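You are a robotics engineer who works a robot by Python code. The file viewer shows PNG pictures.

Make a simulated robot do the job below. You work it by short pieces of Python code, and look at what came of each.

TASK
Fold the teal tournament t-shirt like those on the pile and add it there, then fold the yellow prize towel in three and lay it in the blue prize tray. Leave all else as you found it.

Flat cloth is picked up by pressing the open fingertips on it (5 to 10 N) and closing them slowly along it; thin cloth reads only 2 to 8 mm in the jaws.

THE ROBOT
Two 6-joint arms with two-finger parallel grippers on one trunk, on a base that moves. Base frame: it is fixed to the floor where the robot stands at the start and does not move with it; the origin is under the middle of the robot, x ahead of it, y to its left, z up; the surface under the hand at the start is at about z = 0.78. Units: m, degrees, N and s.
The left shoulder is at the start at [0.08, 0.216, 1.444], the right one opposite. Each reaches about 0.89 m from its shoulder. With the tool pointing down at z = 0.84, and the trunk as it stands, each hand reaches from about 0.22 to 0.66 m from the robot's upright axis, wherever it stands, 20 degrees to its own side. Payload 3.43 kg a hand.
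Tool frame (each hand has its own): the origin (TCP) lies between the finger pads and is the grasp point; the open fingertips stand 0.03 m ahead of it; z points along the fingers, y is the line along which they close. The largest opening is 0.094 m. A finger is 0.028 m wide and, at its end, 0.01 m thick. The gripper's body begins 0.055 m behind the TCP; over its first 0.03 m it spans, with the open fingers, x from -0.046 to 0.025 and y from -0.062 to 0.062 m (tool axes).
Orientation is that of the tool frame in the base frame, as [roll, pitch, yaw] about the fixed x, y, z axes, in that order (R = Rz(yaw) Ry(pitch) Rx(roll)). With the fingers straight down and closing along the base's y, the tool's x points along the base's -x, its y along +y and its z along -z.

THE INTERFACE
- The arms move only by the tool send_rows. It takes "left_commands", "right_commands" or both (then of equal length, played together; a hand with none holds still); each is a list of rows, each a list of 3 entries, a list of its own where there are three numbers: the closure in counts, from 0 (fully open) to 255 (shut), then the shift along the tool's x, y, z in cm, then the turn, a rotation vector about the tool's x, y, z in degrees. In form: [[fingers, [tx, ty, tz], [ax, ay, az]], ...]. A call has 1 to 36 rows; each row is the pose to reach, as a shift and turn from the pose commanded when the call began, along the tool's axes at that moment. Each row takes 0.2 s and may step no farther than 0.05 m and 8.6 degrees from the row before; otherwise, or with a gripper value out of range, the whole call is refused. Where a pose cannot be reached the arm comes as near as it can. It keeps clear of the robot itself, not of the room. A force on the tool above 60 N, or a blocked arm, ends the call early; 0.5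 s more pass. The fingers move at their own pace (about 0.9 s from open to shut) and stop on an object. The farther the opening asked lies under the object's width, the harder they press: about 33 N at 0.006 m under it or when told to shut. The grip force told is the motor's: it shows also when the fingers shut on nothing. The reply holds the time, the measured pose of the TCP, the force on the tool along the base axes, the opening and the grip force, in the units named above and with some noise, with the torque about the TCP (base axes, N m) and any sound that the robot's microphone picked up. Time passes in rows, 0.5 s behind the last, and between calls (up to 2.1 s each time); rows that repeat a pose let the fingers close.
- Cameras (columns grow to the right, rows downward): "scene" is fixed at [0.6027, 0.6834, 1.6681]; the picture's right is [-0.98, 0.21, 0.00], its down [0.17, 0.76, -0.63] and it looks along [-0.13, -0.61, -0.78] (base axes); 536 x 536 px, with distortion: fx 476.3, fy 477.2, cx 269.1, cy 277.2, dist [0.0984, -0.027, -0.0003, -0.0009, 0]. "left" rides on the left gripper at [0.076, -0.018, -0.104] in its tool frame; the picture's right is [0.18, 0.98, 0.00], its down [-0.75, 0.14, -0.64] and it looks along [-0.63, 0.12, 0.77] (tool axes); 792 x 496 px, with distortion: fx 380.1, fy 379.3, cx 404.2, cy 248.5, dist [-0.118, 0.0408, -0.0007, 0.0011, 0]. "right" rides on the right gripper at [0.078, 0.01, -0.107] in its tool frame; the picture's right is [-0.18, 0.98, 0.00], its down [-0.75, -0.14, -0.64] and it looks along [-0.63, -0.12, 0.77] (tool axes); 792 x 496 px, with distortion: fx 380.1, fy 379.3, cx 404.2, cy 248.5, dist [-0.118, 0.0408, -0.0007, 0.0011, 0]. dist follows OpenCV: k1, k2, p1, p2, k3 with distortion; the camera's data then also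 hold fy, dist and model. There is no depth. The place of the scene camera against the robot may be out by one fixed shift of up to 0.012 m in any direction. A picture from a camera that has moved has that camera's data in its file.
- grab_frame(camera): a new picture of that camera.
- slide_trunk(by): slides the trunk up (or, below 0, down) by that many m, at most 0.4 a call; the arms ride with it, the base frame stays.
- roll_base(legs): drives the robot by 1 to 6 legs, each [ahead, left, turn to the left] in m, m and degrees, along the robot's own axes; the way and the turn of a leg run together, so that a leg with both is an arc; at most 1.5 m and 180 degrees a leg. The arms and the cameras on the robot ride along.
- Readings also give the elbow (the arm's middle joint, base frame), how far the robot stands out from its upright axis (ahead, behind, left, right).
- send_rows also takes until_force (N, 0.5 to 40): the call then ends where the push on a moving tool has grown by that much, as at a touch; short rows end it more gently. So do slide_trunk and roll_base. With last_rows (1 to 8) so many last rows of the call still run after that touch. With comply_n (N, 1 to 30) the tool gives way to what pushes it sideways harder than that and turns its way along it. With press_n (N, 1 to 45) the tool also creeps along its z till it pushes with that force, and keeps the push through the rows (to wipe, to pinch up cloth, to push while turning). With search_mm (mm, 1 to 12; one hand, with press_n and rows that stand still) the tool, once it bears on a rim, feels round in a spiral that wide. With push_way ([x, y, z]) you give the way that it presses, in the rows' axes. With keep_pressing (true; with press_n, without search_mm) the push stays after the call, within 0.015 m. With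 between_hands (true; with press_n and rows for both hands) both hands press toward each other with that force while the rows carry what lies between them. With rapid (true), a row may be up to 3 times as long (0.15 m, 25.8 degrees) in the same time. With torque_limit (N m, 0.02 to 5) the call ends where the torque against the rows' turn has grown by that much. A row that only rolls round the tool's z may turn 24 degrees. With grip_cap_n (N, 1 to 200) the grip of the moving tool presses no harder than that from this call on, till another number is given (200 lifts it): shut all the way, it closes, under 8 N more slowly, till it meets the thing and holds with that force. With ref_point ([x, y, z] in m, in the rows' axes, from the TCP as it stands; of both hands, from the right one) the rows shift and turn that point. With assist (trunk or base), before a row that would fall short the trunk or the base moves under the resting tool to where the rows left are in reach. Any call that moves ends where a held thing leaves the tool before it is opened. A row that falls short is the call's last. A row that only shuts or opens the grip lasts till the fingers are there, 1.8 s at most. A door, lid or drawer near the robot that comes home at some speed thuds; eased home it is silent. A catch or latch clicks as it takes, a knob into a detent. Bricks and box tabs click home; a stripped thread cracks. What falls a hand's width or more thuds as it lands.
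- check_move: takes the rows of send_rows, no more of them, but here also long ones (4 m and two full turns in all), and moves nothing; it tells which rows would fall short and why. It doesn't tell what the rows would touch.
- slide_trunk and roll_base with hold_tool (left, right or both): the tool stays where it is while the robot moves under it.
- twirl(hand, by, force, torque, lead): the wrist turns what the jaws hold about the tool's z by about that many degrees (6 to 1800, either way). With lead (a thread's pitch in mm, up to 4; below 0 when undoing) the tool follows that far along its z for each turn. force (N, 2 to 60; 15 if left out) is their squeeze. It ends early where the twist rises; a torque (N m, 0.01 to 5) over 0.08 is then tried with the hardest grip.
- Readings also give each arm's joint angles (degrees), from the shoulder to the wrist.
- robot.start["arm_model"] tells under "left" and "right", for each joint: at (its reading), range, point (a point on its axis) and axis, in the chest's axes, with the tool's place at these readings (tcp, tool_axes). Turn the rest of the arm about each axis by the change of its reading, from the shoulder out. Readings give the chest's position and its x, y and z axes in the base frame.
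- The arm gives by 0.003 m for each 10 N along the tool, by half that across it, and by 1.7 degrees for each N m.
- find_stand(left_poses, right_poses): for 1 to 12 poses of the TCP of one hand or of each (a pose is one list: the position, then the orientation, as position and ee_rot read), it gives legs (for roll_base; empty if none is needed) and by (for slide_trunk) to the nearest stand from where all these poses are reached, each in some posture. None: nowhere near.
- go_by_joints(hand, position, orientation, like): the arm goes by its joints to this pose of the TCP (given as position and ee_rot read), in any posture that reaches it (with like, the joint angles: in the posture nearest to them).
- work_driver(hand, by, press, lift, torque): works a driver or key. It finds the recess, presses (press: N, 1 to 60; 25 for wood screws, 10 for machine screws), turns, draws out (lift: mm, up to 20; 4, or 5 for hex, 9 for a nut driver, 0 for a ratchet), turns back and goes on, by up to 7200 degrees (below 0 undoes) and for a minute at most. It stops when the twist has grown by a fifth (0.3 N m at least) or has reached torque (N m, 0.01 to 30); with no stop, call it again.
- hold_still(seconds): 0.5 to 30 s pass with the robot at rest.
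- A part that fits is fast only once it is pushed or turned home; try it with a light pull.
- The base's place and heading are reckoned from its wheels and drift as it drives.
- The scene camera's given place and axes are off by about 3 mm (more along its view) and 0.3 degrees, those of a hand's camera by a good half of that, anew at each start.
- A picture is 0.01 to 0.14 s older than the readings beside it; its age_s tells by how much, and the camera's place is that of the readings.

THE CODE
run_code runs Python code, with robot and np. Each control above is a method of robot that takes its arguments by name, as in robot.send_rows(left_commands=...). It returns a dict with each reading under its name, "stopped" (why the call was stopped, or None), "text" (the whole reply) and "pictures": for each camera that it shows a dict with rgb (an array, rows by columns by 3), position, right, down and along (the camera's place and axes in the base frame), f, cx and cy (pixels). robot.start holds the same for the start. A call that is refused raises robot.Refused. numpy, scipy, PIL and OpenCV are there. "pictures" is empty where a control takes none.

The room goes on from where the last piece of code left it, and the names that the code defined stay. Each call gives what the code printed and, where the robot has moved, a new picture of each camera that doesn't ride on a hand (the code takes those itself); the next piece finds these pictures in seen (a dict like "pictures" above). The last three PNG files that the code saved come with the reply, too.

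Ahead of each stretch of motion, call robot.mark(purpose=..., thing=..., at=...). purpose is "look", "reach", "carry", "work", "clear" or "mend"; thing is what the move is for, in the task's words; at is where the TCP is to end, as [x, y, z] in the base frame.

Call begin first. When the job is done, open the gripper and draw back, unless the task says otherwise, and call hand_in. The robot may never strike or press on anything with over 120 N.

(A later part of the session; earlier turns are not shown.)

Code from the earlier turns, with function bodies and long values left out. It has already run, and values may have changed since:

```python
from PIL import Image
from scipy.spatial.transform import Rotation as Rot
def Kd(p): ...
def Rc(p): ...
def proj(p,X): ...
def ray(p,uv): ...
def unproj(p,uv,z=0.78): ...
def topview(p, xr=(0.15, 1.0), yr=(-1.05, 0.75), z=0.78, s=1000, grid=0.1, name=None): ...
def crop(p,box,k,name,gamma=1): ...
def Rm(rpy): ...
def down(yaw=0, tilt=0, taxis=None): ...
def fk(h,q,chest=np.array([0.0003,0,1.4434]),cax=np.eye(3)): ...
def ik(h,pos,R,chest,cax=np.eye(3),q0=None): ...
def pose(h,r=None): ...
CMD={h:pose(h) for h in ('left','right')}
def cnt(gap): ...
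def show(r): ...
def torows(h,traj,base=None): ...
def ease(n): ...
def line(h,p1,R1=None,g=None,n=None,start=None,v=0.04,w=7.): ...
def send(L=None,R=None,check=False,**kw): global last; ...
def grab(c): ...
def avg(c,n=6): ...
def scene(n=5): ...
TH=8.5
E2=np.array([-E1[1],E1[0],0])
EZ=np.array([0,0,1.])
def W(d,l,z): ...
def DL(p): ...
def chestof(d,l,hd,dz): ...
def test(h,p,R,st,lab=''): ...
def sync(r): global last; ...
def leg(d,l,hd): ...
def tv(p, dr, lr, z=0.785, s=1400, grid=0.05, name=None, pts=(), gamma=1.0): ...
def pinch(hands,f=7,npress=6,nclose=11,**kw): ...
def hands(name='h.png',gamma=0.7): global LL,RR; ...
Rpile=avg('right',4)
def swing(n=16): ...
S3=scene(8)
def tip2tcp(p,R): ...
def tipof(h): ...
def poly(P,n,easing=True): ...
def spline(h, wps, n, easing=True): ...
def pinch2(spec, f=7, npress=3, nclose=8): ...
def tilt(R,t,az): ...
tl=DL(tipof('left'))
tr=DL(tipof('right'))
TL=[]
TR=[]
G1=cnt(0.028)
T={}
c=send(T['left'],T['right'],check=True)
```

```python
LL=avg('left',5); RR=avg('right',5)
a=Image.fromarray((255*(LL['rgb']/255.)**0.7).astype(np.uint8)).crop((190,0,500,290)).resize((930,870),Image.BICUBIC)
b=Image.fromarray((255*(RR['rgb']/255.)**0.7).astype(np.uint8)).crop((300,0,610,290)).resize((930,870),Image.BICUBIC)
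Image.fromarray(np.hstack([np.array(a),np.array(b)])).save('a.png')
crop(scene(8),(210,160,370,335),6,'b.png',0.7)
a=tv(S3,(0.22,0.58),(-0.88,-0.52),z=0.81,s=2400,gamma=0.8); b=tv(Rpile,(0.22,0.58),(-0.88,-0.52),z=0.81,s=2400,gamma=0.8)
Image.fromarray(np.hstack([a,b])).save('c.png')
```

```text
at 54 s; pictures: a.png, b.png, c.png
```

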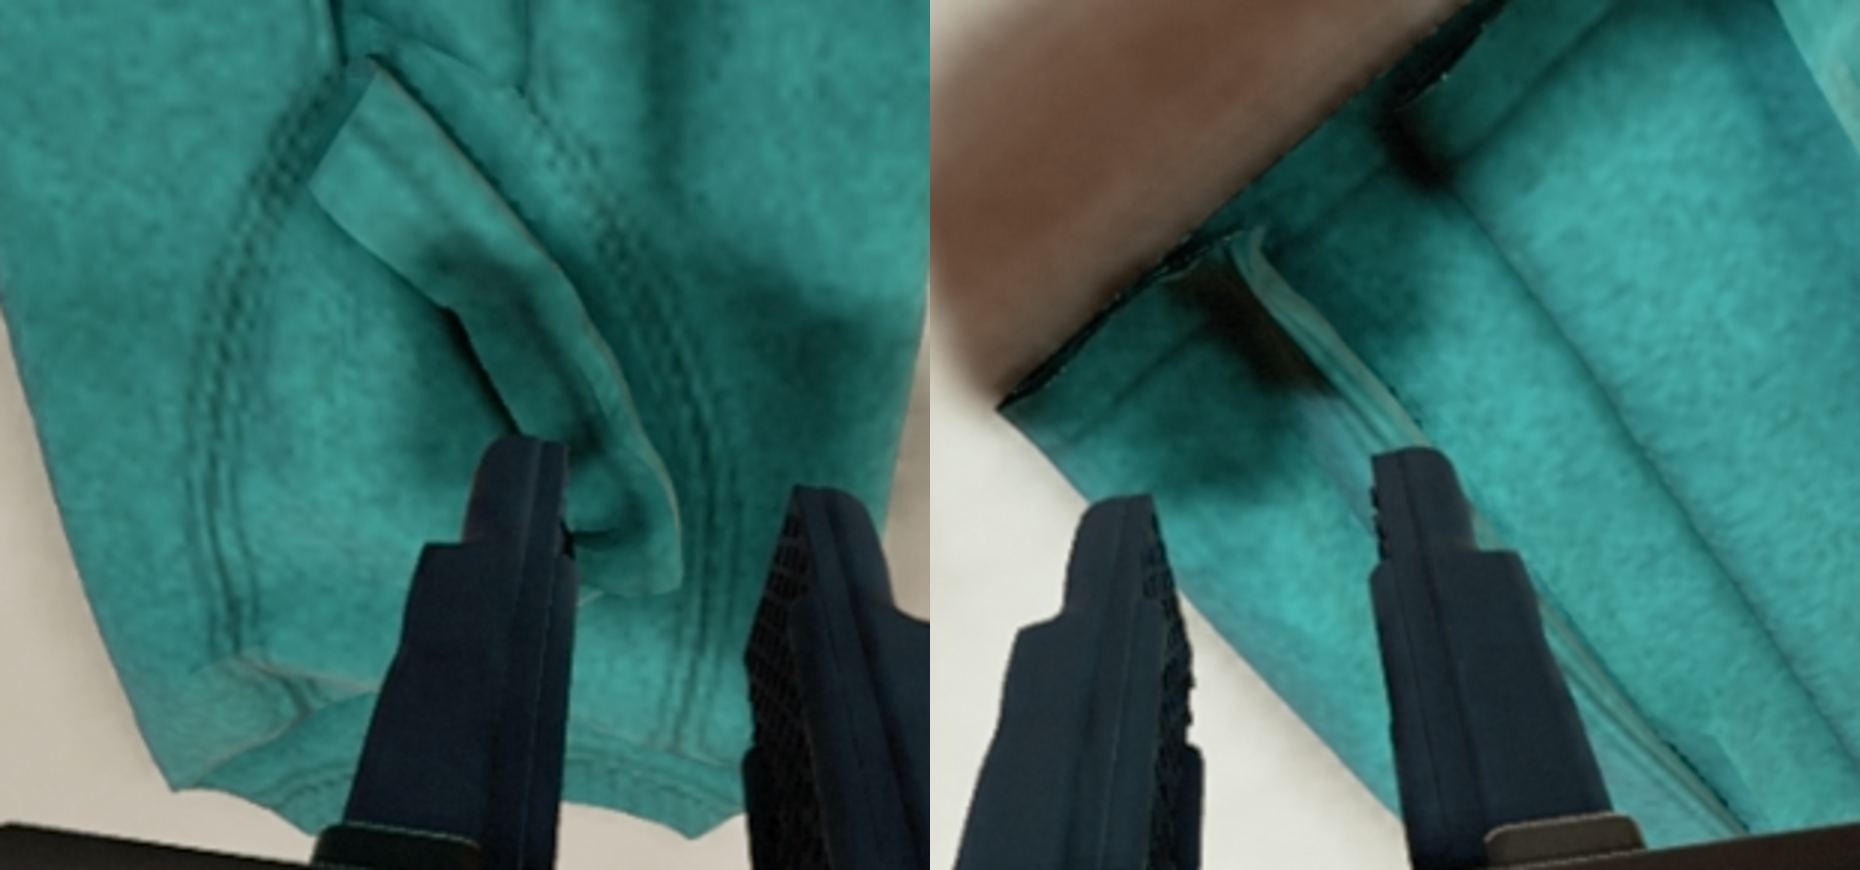

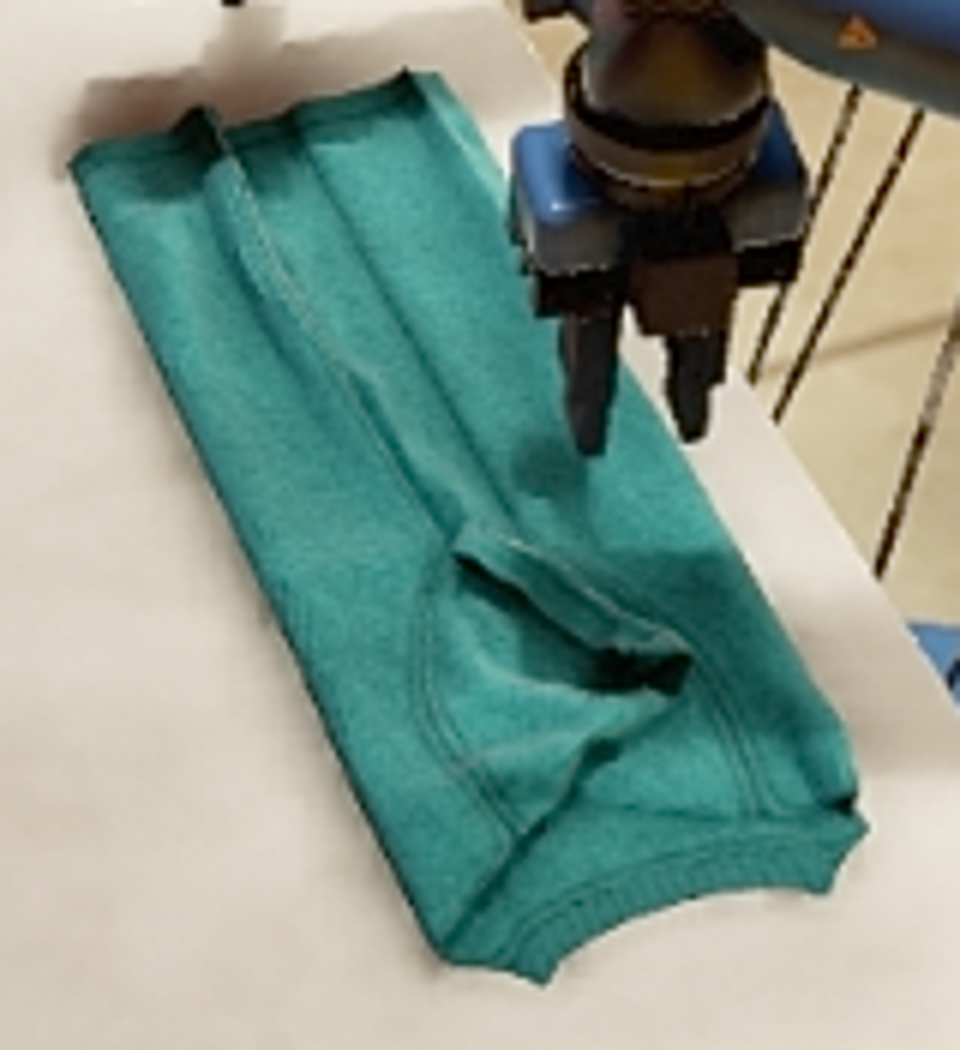

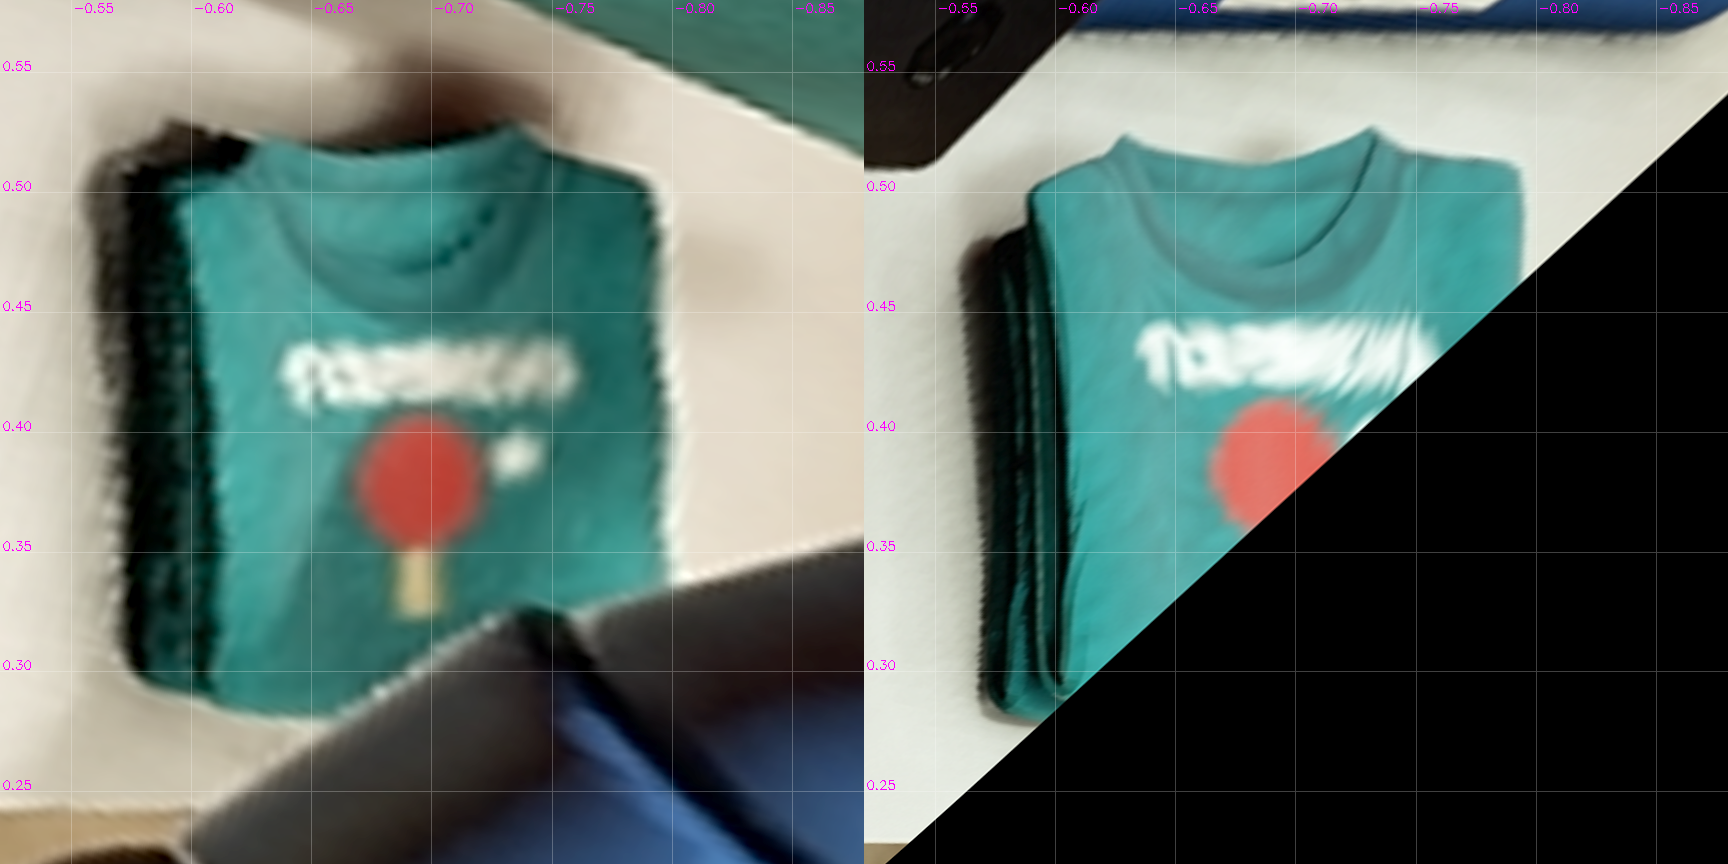

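```python
def segd(a,b,c,d):
    s=np.linspace(0,1,14)[:,None]; A=a+(b-a)*s; B=c+(d-c)*s
    return np.linalg.norm(A[:,None]-B[None],axis=2).min()
def caps(h,p,R,st,q0=None):
    ch,ax=chestof(*st); q,e,pts=ik(h,p,R,ch,ax,q0)
    z=R.apply([0,0,1]); cam=p+R.apply([0.085,0,-0.11])
    return q,e,[(pts[1],pts[3],0.055),(pts[3],pts[5],0.047),(pts[5],pts[5],0.054),(pts[5],p-0.1*z,0.045),(cam,cam,0.025)]
def clear(a,b): return min(segd(x[0],x[1],y[0],y[1])-x[2]-y[2] for x in a for y in b)
def g3pose(s,tn=10,tf=5,tend=30):
    ph=np.pi*s; c=(1-np.cos(ph))/2; l=-0.378+0.40*c; z=0.786+0.012*s+0.16*np.sin(ph)
    RL=tilt(down(TH+180,tf,TH+180),tend*c,TH-90); RR_=tilt(down(TH,tn,TH),tend*c,TH-90)
    return (tip2tcp(W(0.443,l,z),RL),RL),(tip2tcp(W(0.307,l,z),RR_),RR_)
res=[]
q0L=[0,20,0,80,0,-100,-100]
for hd in (-40,-50,-60):
  for bd in (0.0,0.05):
    for bl in (0.0,0.08,0.16):
      for dz in (-0.02,):
        st=(bd,bl,hd,dz); es=[];cs=[];qs=[]
        for s in (0,0.35,0.55,0.75,1):
            L,R=g3pose(s); a=caps('left',*L,st,q0L); b=caps('right',*R,st)
            es.append(max(a[1],b[1])); cs.append(clear(a[2],b[2])); qs.append(b[0][0])
        print(st,'err',np.round(es,3),'clear',np.round(cs,3),'q1R',np.round(min(qs)))
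```

```text
(0.0, 0.0, -40, -0.02) err [0.004 0.    0.    0.    0.037] clear [ 0.08   0.059  0.027 -0.051 -0.06 ] q1R -86.0
(0.0, 0.08, -40, -0.02) err [0.049 0.    0.    0.    0.   ] clear [ 0.072  0.068  0.048 -0.008 -0.043] q1R -79.0
(0.0, 0.16, -40, -0.02) err [0.099 0.    0.    0.    0.   ] clear [ 0.076  0.075  0.06   0.025 -0.004] q1R -69.0
(0.05, 0.0, -40, -0.02) err [0.    0.    0.    0.    0.037] clear [ 0.08   0.07   0.041 -0.048 -0.048] q1R -90.0
(0.05, 0.08, -40, -0.02) err [0.037 0.    0.    0.    0.   ] clear [ 0.078  0.077  0.06   0.006 -0.033] q1R -83.0
(0.05, 0.16, -40, -0.02) err [0.087 0.    0.    0.    0.   ] clear [0.078 0.08  0.07  0.04  0.012] q1R -73.0
(0.0, 0.0, -50, -0.02) err [0.    0.    0.    0.    0.055] clear [ 0.076  0.058  0.019 -0.068 -0.075] q1R -92.0
(0.0, 0.08, -50, -0.02) err [0.023 0.    0.    0.    0.016] clear [ 0.078  0.068  0.044 -0.024 -0.054] q1R -84.0
(0.0, 0.16, -50, -0.02) err [0.071 0.    0.    0.    0.   ] clear [ 0.076  0.074  0.059  0.017 -0.017] q1R -75.0
(0.05, 0.0, -50, -0.02) err [0.    0.    0.    0.    0.058] clear [ 0.08   0.069  0.032 -0.075 -0.054] q1R -96.0
(0.05, 0.08, -50, -0.02) err [0.011 0.    0.    0.    0.014] clear [ 0.08   0.077  0.057 -0.012 -0.045] q1R -88.0
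(0.05, 0.16, -50, -0.02) err [0.06 0.   0.   0.   0.  ] clear [ 0.079  0.08   0.07   0.032 -0.003] q1R -78.0
(0.0, 0.0, -60, -0.02) err [0.    0.    0.    0.016 0.076] clear [ 0.073  0.053  0.005 -0.083 -0.08 ] q1R -97.0
(0.0, 0.08, -60, -0.02) err [0.    0.    0.    0.    0.035] clear [ 0.08   0.066  0.036 -0.047 -0.054] q1R -90.0
(0.0, 0.16, -60, -0.02) err [0.045 0.    0.    0.    0.   ] clear [ 0.075  0.073  0.055  0.001 -0.036] q1R -81.0
(0.05, 0.0, -60, -0.02) err [0.   0.   0.   0.02 0.08] clear [ 0.08   0.066  0.017 -0.077 -0.076] q1R -101.0
(0.05, 0.08, -60, -0.02) err [0.    0.    0.    0.    0.035] clear [ 0.08   0.076  0.05  -0.041 -0.04 ] q1R -93.0
(0.05, 0.16, -60, -0.02) err [0.034 0.    0.    0.    0.   ] clear [ 0.08   0.08   0.067  0.018 -0.023] q1R -83.0
at 54 s; pictures: none, as the robot has not moved
```

```python
def g3p(l,z,tl,tn=10,tf=5):
    RL=tilt(down(TH+180,tf,TH+180),tl,TH-90); RR_=tilt(down(TH,tn,TH),tl,TH-90)
    return (tip2tcp(W(0.443,l,z),RL),RL),(tip2tcp(W(0.307,l,z),RR_),RR_)
for hd in (0,-15,-30,-45):
  for bd in (0.0,0.04):
    for r0 in (-0.26,-0.32,-0.38):
        st=(bd,0,hd,-0.02); es=[];cs=[]
        for (dl,z,tl,tn,tf) in ((-0.017,0.786,0,8,0),(0.08,0.936,12,15,0),(0.16,0.80,20,12,0)):
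            L,R=g3p(r0+dl,z,tl,tn,tf); a=caps('left',*L,st,q0L); b=caps('right',*R,st)
            es.append((round(a[1],3),round(b[1],3))); cs.append(clear(a[2],b[2]))
        print(hd,bd,r0,'err',np.array(es).ravel(),'clear',np.round(cs,3))
for uv in [(530,300),(685,300),(660,260),(530,260)]:
    print(uv,[DL(unproj(LL,uv,z)[0]) for z in (0,0.05)])
```

```text
0 0.0 -0.26 err [0.038 0.    0.    0.    0.    0.   ] clear [0.039 0.037 0.006]
0 0.0 -0.32 err [0.07 0.   0.   0.   0.   0.  ] clear [0.036 0.047 0.023]
0 0.0 -0.38 err [0.105 0.    0.    0.    0.    0.   ] clear [0.046 0.056 0.037]
0 0.04 -0.26 err [0.023 0.    0.    0.    0.    0.   ] clear [0.047 0.046 0.013]
0 0.04 -0.32 err [0.056 0.    0.    0.    0.    0.   ] clear [0.04  0.054 0.029]
0 0.04 -0.38 err [0.092 0.    0.    0.    0.    0.   ] clear [0.05  0.062 0.042]
-15 0.0 -0.26 err [0.004 0.    0.    0.    0.    0.   ] clear [0.05  0.044 0.006]
-15 0.0 -0.32 err [0.036 0.    0.    0.    0.    0.   ] clear [0.044 0.053 0.024]
-15 0.0 -0.38 err [0.071 0.    0.    0.    0.    0.   ] clear [0.044 0.061 0.038]
-15 0.04 -0.26 err [0. 0. 0. 0. 0. 0.] clear [0.05  0.053 0.015]
-15 0.04 -0.32 err [0.023 0.    0.    0.    0.    0.   ] clear [0.05  0.062 0.032]
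-15 0.04 -0.38 err [0.059 0.    0.    0.    0.    0.   ] clear [0.047 0.068 0.045]
-30 0.0 -0.26 err [0. 0. 0. 0. 0. 0.] clear [0.045 0.046 0.002]
-30 0.0 -0.32 err [0. 0. 0. 0. 0. 0.] clear [0.054 0.057 0.023]
-30 0.0 -0.38 err [0.033 0.    0.    0.    0.    0.   ] clear [0.048 0.064 0.038]
-30 0.04 -0.26 err [0. 0. 0. 0. 0. 0.] clear [0.05  0.056 0.013]
-30 0.04 -0.32 err [0. 0. 0. 0. 0. 0.] clear [0.055 0.065 0.033]
-30 0.04 -0.38 err [0.023 0.    0.    0.    0.    0.   ] clear [0.052 0.072 0.047]
-45 0.0 -0.26 err [0. 0. 0. 0. 0. 0.] clear [ 0.044  0.043 -0.013]
-45 0.0 -0.32 err [0. 0. 0. 0. 0. 0.] clear [0.049 0.056 0.014]
-45 0.0 -0.38 err [0. 0. 0. 0. 0. 0.] clear [0.056 0.065 0.033]
-45 0.04 -0.26 err [0. 0. 0. 0. 0. 0.] clear [ 0.049  0.054 -0.   ]
-45 0.04 -0.32 err [0. 0. 0. 0. 0. 0.] clear [0.054 0.066 0.027]
-45 0.04 -0.38 err [0. 0. 0. 0. 0. 0.] clear [0.058 0.073 0.044]
(530, 300) [array([-0.191,  0.952,  0.   ]), array([-0.165,  0.898,  0.05 ])]
(685, 300) [array([-0.88 ,  0.965,  0.   ]), array([-0.82,  0.91,  0.05])]
(660, 260) [array([-0.655,  0.737,  0.   ]), array([-0.606,  0.693,  0.05 ])]
(530, 260) [array([-0.14 ,  0.737,  0.   ]), array([-0.117,  0.693,  0.05 ])]
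at 54 s; pictures: none, as the robot has not moved
```

```python
robot.mark(purpose='reach',thing='teal tournament t-shirt',at=[float(v) for v in W(0.445,-0.395,0.85)])
sync(robot.roll_base(legs=[leg(0.04,-0.055,-30)]))
G2=cnt(0.038)
RLn=down(TH); RRn=down(TH,18,TH)
hl=tip2tcp(W(0.445,-0.395,0.835),RLn); hr=tip2tcp(W(0.310,-0.392,0.835),RRn)
print(DL(CMD['left'][0]),DL(CMD['right'][0]))
TL=line('left',hl,RLn,G2,n=12); TR=line('right',hr,RRn,G2,n=9)
send(TL,TR,check=True)
```

```text
t 56.0 stopped None
  left [0.3592, -0.0718, 0.9192] [179.5, -0.3, -121.1] F [-1.5, -0.8, 0.8] gap 0.0278 gf 0.0 elb [0.157, 0.168, 1.065]
  right [0.3118, -0.3887, 0.9173] [179.9, -0.1, -141.6] F [0.5, 0.7, 1.0] gap 0.0281 gf 0.1 elb [0.02, -0.276, 1.06]
  base [0.0487, -0.0572, -21.0] chest [0.0491, -0.0575, 1.4227]
[ 0.345 -0.124  0.919] [ 0.251 -0.431  0.917]
every row is in reach
at 56 s; pictures: scene
```

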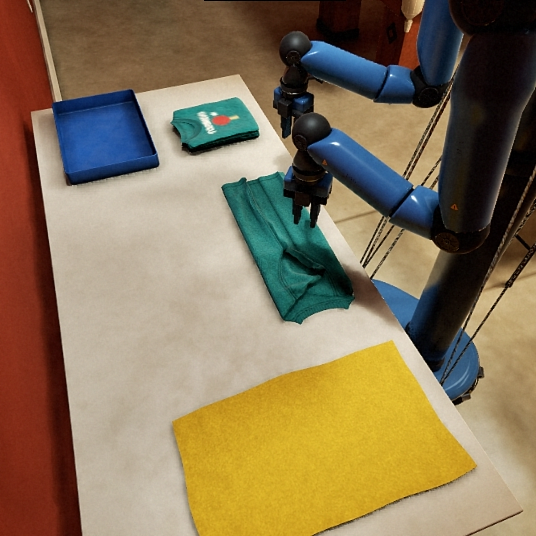

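```python
def gpts(h,p,R):
    # rough hull of gripper body and camera
    b=[[x,y,z] for x in np.linspace(-0.046,0.03,4) for y in np.linspace(-0.065,0.065,6) for z in np.linspace(-0.055,-0.14,4)]
    cy=-0.018 if h=='left' else 0.01
    c=[[x,cy+y,z] for x in (0.055,0.08,0.103) for y in (-0.02,0,0.02) for z in (-0.09,-0.115,-0.14)]
    return p+R.apply(b+c)
def gclear(a,b): 
    A=gpts('left',*a[:2]); B=gpts('right',*b[:2]); return np.linalg.norm(A[:,None]-B[None],axis=2).min()
TRp=TR+[TR[-1]]*3
print([round(gclear(a,b),3) for a,b in zip(TL,TRp)])
if min(gclear(a,b) for a,b in zip(TL,TRp))>0.02:
    send(TL,TR); hands()
    a=tv(LL,(0.25,0.55),(-0.5,-0.28),s=3000,gamma=0.7,z=0.786,grid=0.02); b=tv(RR,(0.25,0.55),(-0.5,-0.28),s=3000,gamma=0.7,z=0.786,grid=0.02); Image.fromarray(np.hstack([a,b])).save('b.png')
```

```text
[np.float64(0.119), np.float64(0.101), np.float64(0.079), np.float64(0.055), np.float64(0.032), np.float64(0.02), np.float64(0.015), np.float64(0.013), np.float64(0.011), np.float64(0.015), np.float64(0.019), np.float64(0.023)]
at 56 s; pictures: none, as the robot has not moved
```

```python
TL=spline('left',[(W(0.445,-0.25,0.895),down(TH+18),G2),(hl,RLn,G2)],12)
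cl=[round(gclear(a,b),3) for a,b in zip(TL,TRp)]; print(np.array(cl))
if min(cl)>0.02:
    send(TL,TR); hands()
    a=tv(LL,(0.25,0.55),(-0.5,-0.28),s=3000,gamma=0.7,z=0.786,grid=0.02); b=tv(RR,(0.25,0.55),(-0.5,-0.28),s=3000,gamma=0.7,z=0.786,grid=0.02); Image.fromarray(np.hstack([a,b])).save('b.png')
```

```text
[0.126 0.117 0.105 0.092 0.078 0.063 0.05  0.038 0.034 0.03  0.026 0.023]
t 58.8 stopped None
  left [0.4993, -0.3242, 0.8652] [179.6, -0.1, -171.6] F [-0.6, -0.7, 1.7] gap 0.0377 gf 0.1 elb [0.324, -0.065, 1.132]
  right [0.3558, -0.3423, 0.8633] [-179.8, 18.0, -171.2] F [-0.3, -0.2, 1.1] gap 0.038 gf 0.0 elb [-0.016, -0.269, 1.064]
  base [0.0486, -0.0571, -21.0] chest [0.0496, -0.0568, 1.4227]
   ["left joints allow a turn about the tool's z of: [230.0, -100.0]", "right joints allow a turn about the tool's z of: [190.0, -140.0]"]
at 59 s; pictures: scene, h.png, b.png
```

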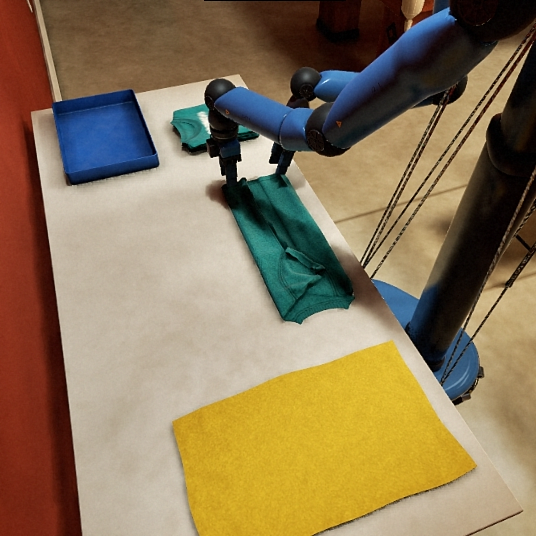

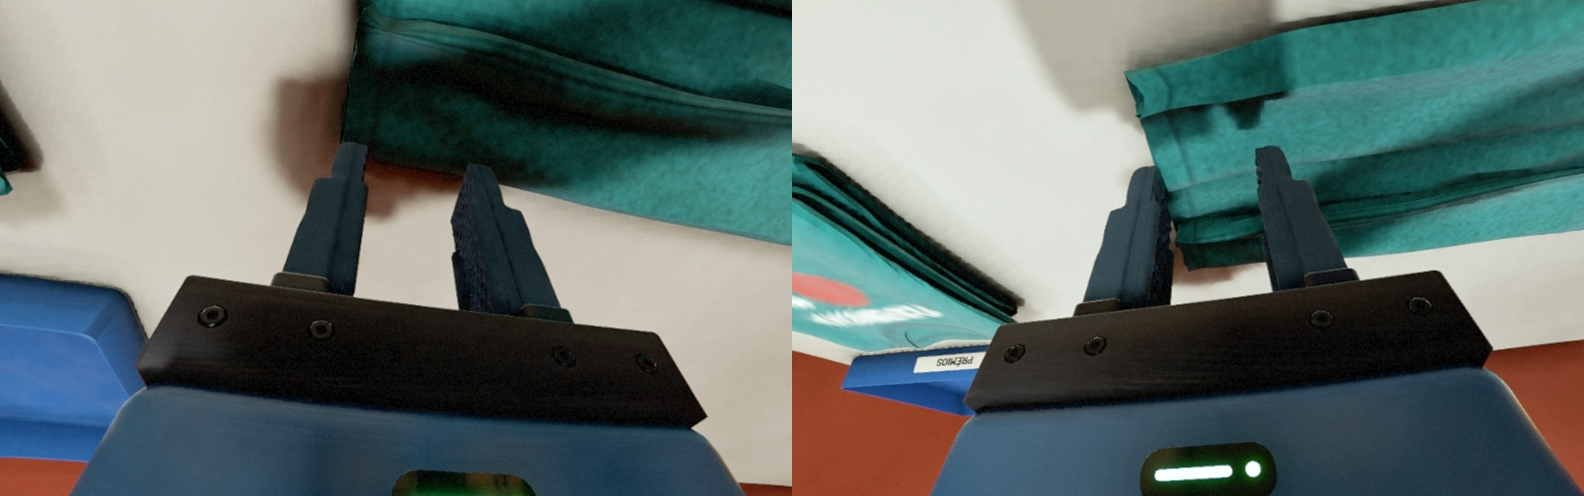

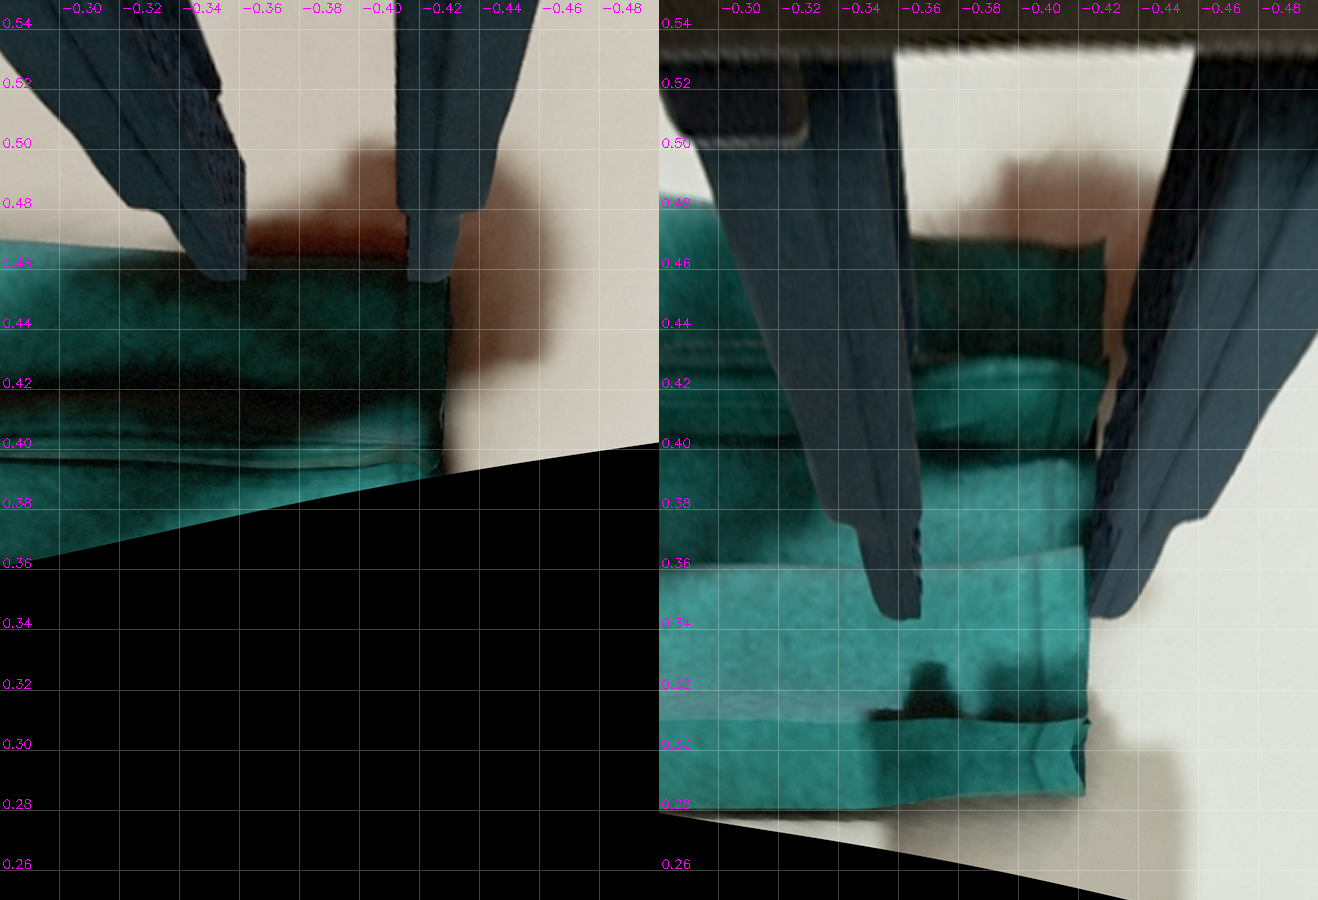

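```python
robot.mark(purpose='reach',thing='teal tournament t-shirt',at=[float(v) for v in W(0.446,-0.403,0.817)])
TL=line('left',tip2tcp(W(0.446,-0.403,0.7875),RLn),RLn,n=7)
TR=spline('right',[(tip2tcp(W(0.320,-0.398,0.803),RRn),RRn,G2),(tip2tcp(W(0.312,-0.398,0.794),RRn),RRn,G2),(tip2tcp(W(0.298,-0.398,0.7895),RRn),RRn,G2)],7)
send(TL,TR); hands()
crop(scene(8),(210,160,370,335),6,'b.png',0.7)
```

```text
t 60.5 stopped None
  left [0.5005, -0.3312, 0.818] [179.8, -0.1, -171.4] F [-1.0, -0.6, 2.5] gap 0.0377 gf 0.1 elb [0.34, -0.09, 1.157]
  right [0.3451, -0.3495, 0.8188] [-179.8, 18.1, -171.1] F [1.4, 1.9, 2.6] gap 0.038 gf 0.1 elb [-0.02, -0.266, 1.065]
  base [0.0486, -0.0571, -21.0] chest [0.0492, -0.0559, 1.4228]
   ["left joints allow a turn about the tool's z of: [230.0, -100.0]", "right joints allow a turn about the tool's z of: [200.0, -140.0]"]
at 61 s; pictures: scene, h.png, b.png
```

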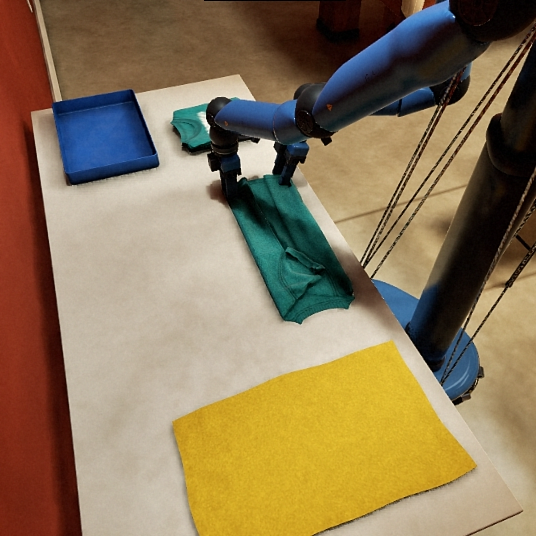

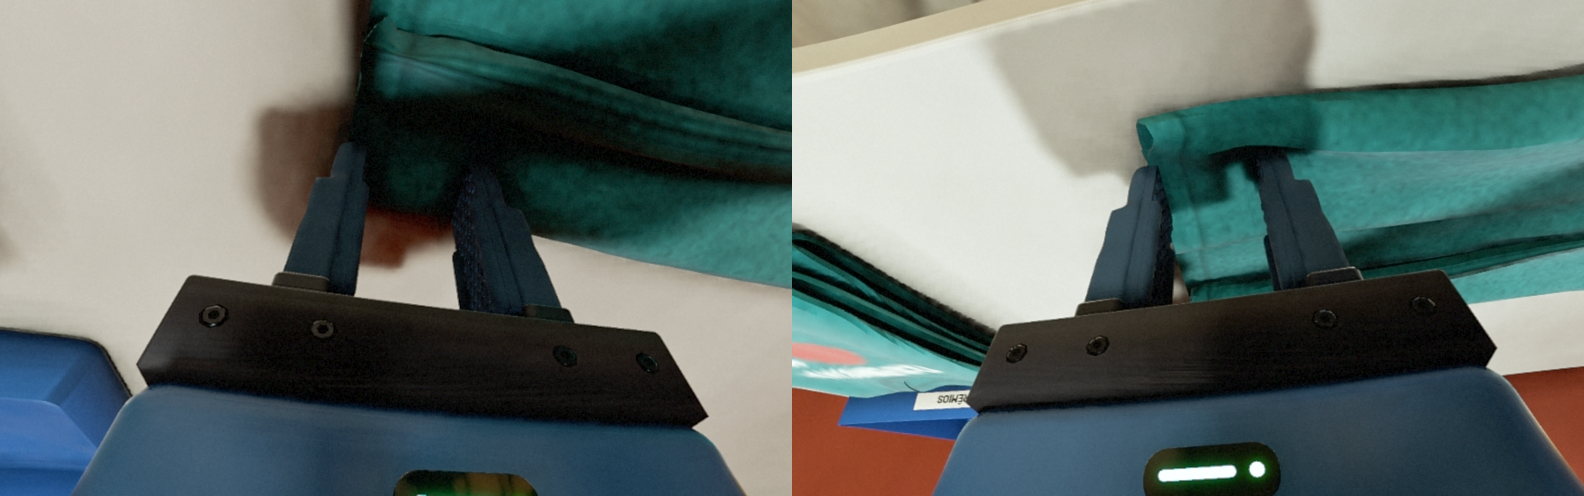

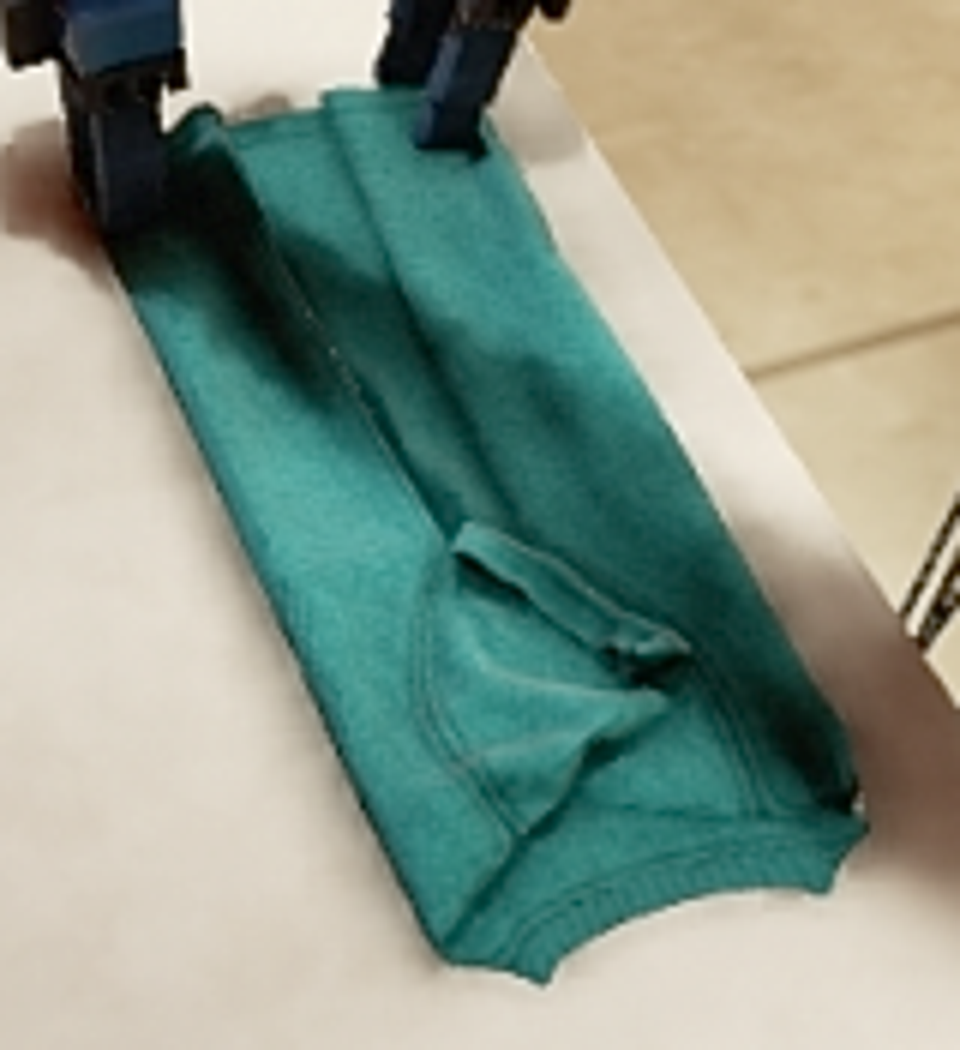

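```python
LL=avg('left',5); RR=avg('right',5)
a=Image.fromarray((255*(LL['rgb']/255.)**0.45).astype(np.uint8)).crop((290,0,560,270)).resize((900,900),Image.BICUBIC)
b=Image.fromarray((255*(RR['rgb']/255.)**0.7).astype(np.uint8)).crop((300,60,570,330)).resize((900,900),Image.BICUBIC)
Image.fromarray(np.hstack([np.array(a),np.array(b)])).save('a.png')
a=tv(LL,(0.25,0.55),(-0.5,-0.28),s=3000,gamma=0.5,z=0.786,grid=0.02); b=tv(RR,(0.25,0.55),(-0.5,-0.28),s=3000,gamma=0.7,z=0.786,grid=0.02); Image.fromarray(np.hstack([a,b])).save('b.png')
tv(scene(),(0.2,0.65),(-0.55,0.2),name='c.png',z=0.79,s=1800)
```

```text
at 61 s; pictures: a.png, b.png, c.png
```

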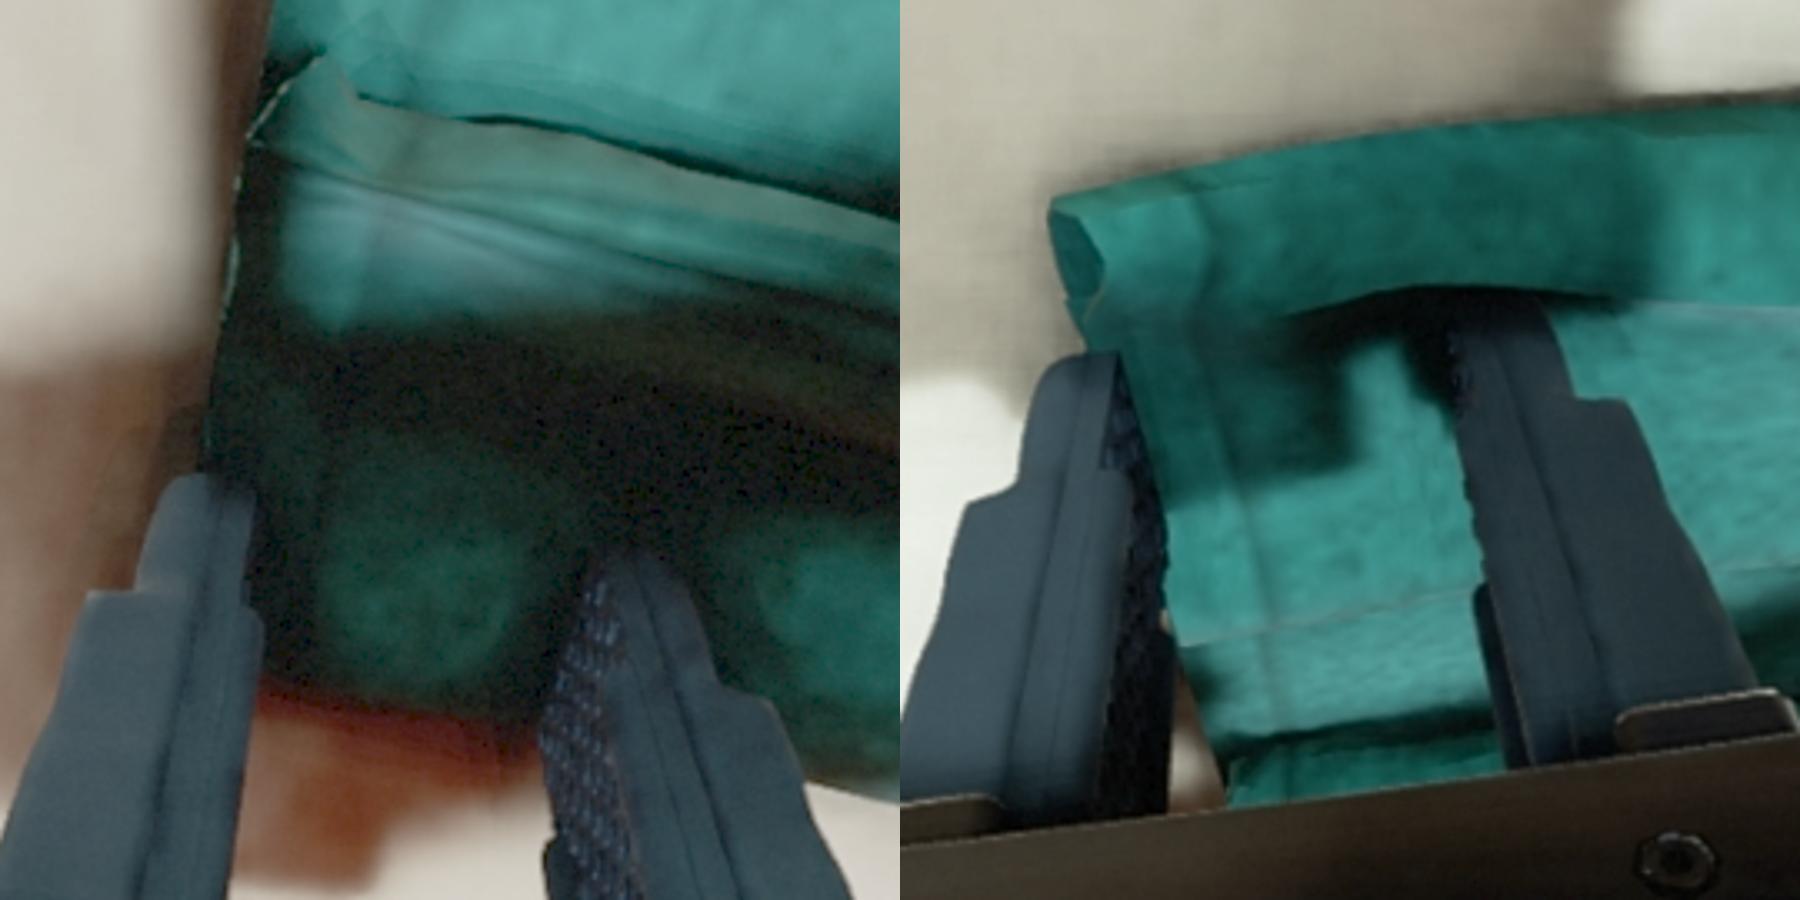

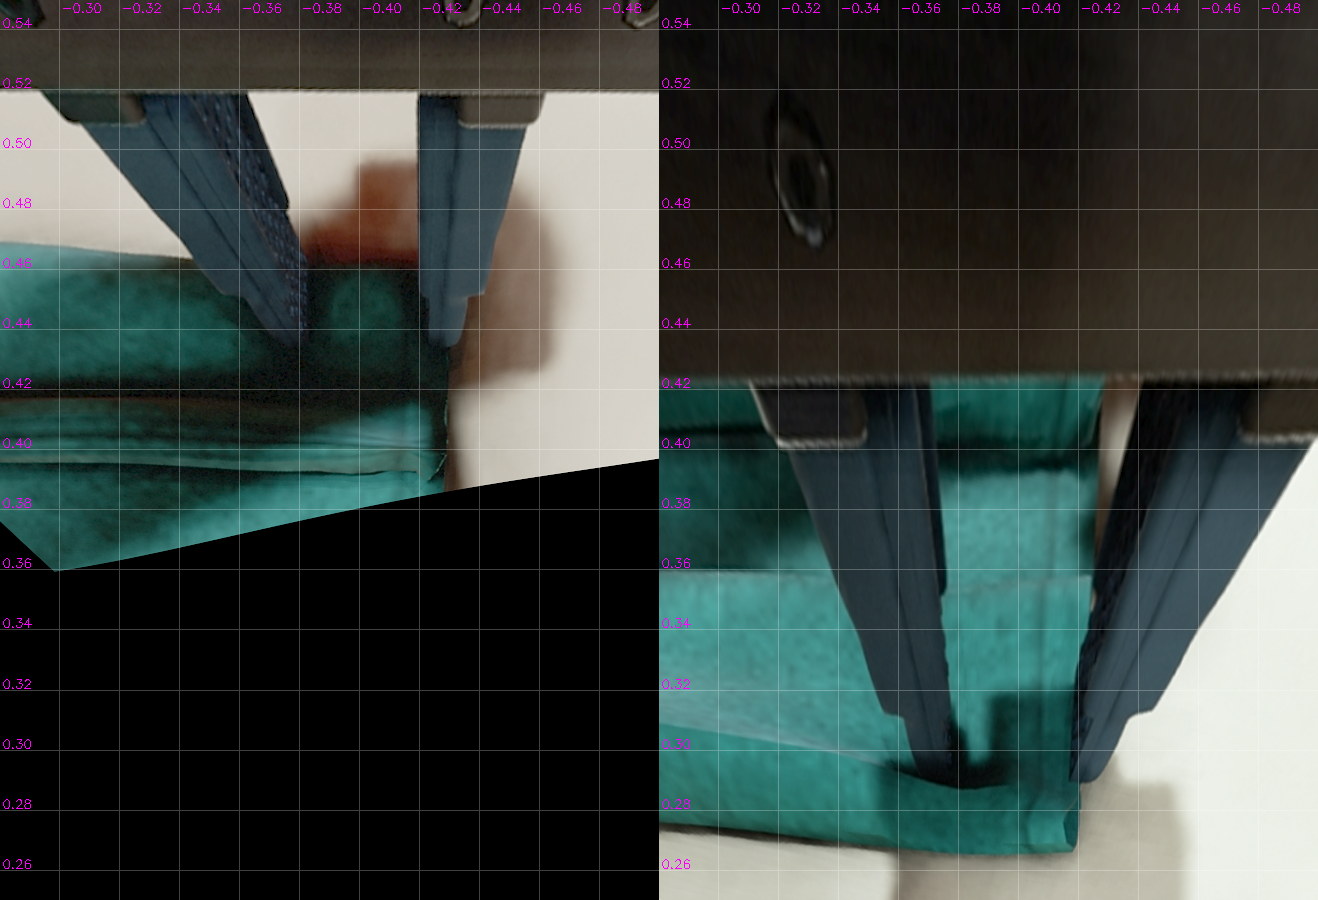

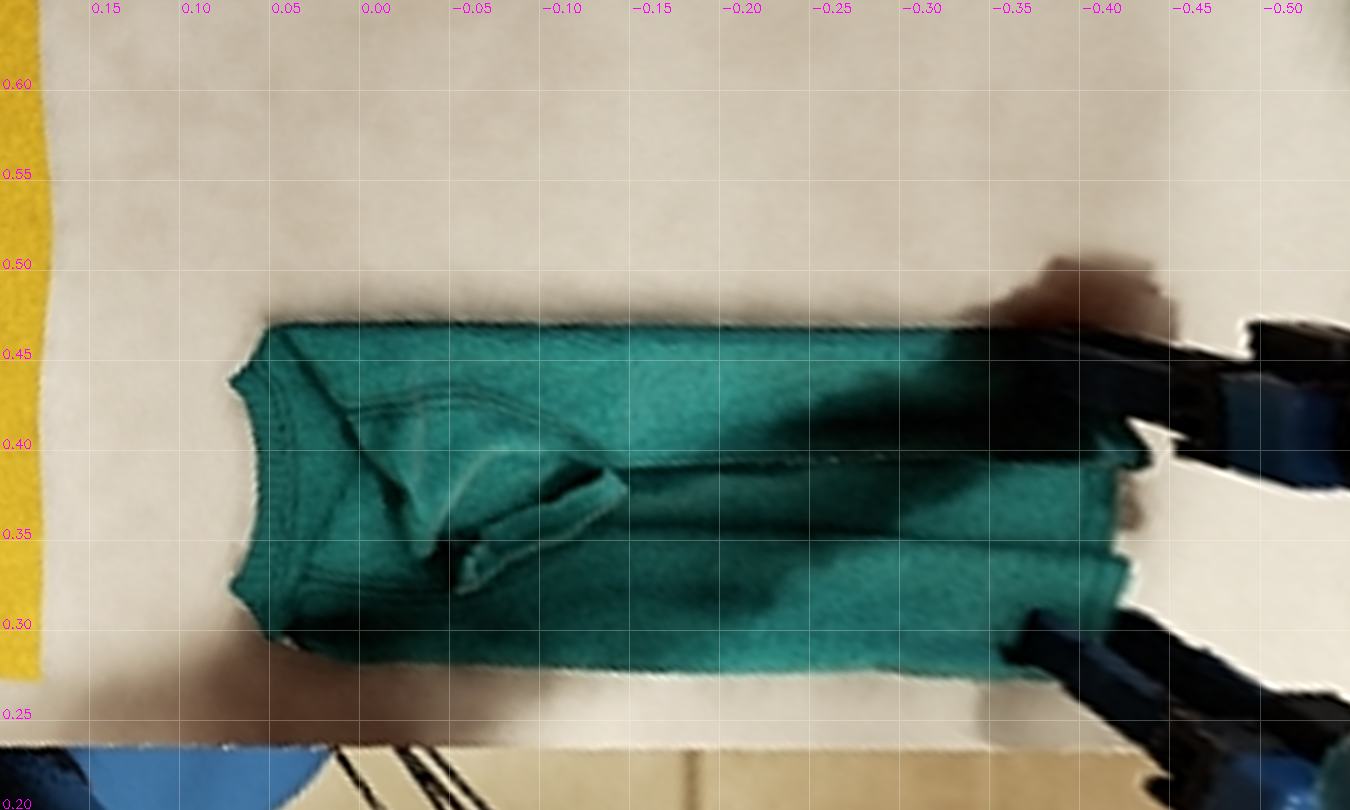

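```python
robot.mark(purpose='reach',thing='teal tournament t-shirt',at=[float(v) for v in CMD['left'][0]+0.014*E2])
pinch2({'left':0.014*E2,'right':0.014*E2},npress=3,nclose=8)
hands()
LL=avg('left',3); RR=avg('right',3)
a=Image.fromarray((255*(LL['rgb']/255.)**0.45).astype(np.uint8)).crop((290,0,560,270)).resize((900,900),Image.BICUBIC)
b=Image.fromarray((255*(RR['rgb']/255.)**0.7).astype(np.uint8)).crop((290,60,560,330)).resize((900,900),Image.BICUBIC)
Image.fromarray(np.hstack([np.array(a),np.array(b)])).save('a.png')
print(DL(tipof('left')),DL(tipof('right')))
```

```text
t 64.1 stopped None
  left [0.4987, -0.3191, 0.8154] [-179.5, 0.0, -171.6] F [-1.9, -3.4, 6.7] gap 0.0072 gf 15.3 elb [0.332, -0.073, 1.141]
  right [0.3442, -0.3367, 0.8176] [-179.6, 18.2, -171.3] F [0.3, -2.6, 8.3] gap 0.0055 gf 20.8 elb [-0.024, -0.268, 1.066]
  base [0.0486, -0.0571, -21.0] chest [0.0481, -0.0558, 1.4228]
   ["left joints allow a turn about the tool's z of: [230.0, -100.0]", "right joints allow a turn about the tool's z of: [190.0, -140.0]"]
[ 0.446 -0.39   0.785] [ 0.3   -0.384  0.789]
at 64 s; pictures: scene, h.png, a.png
```

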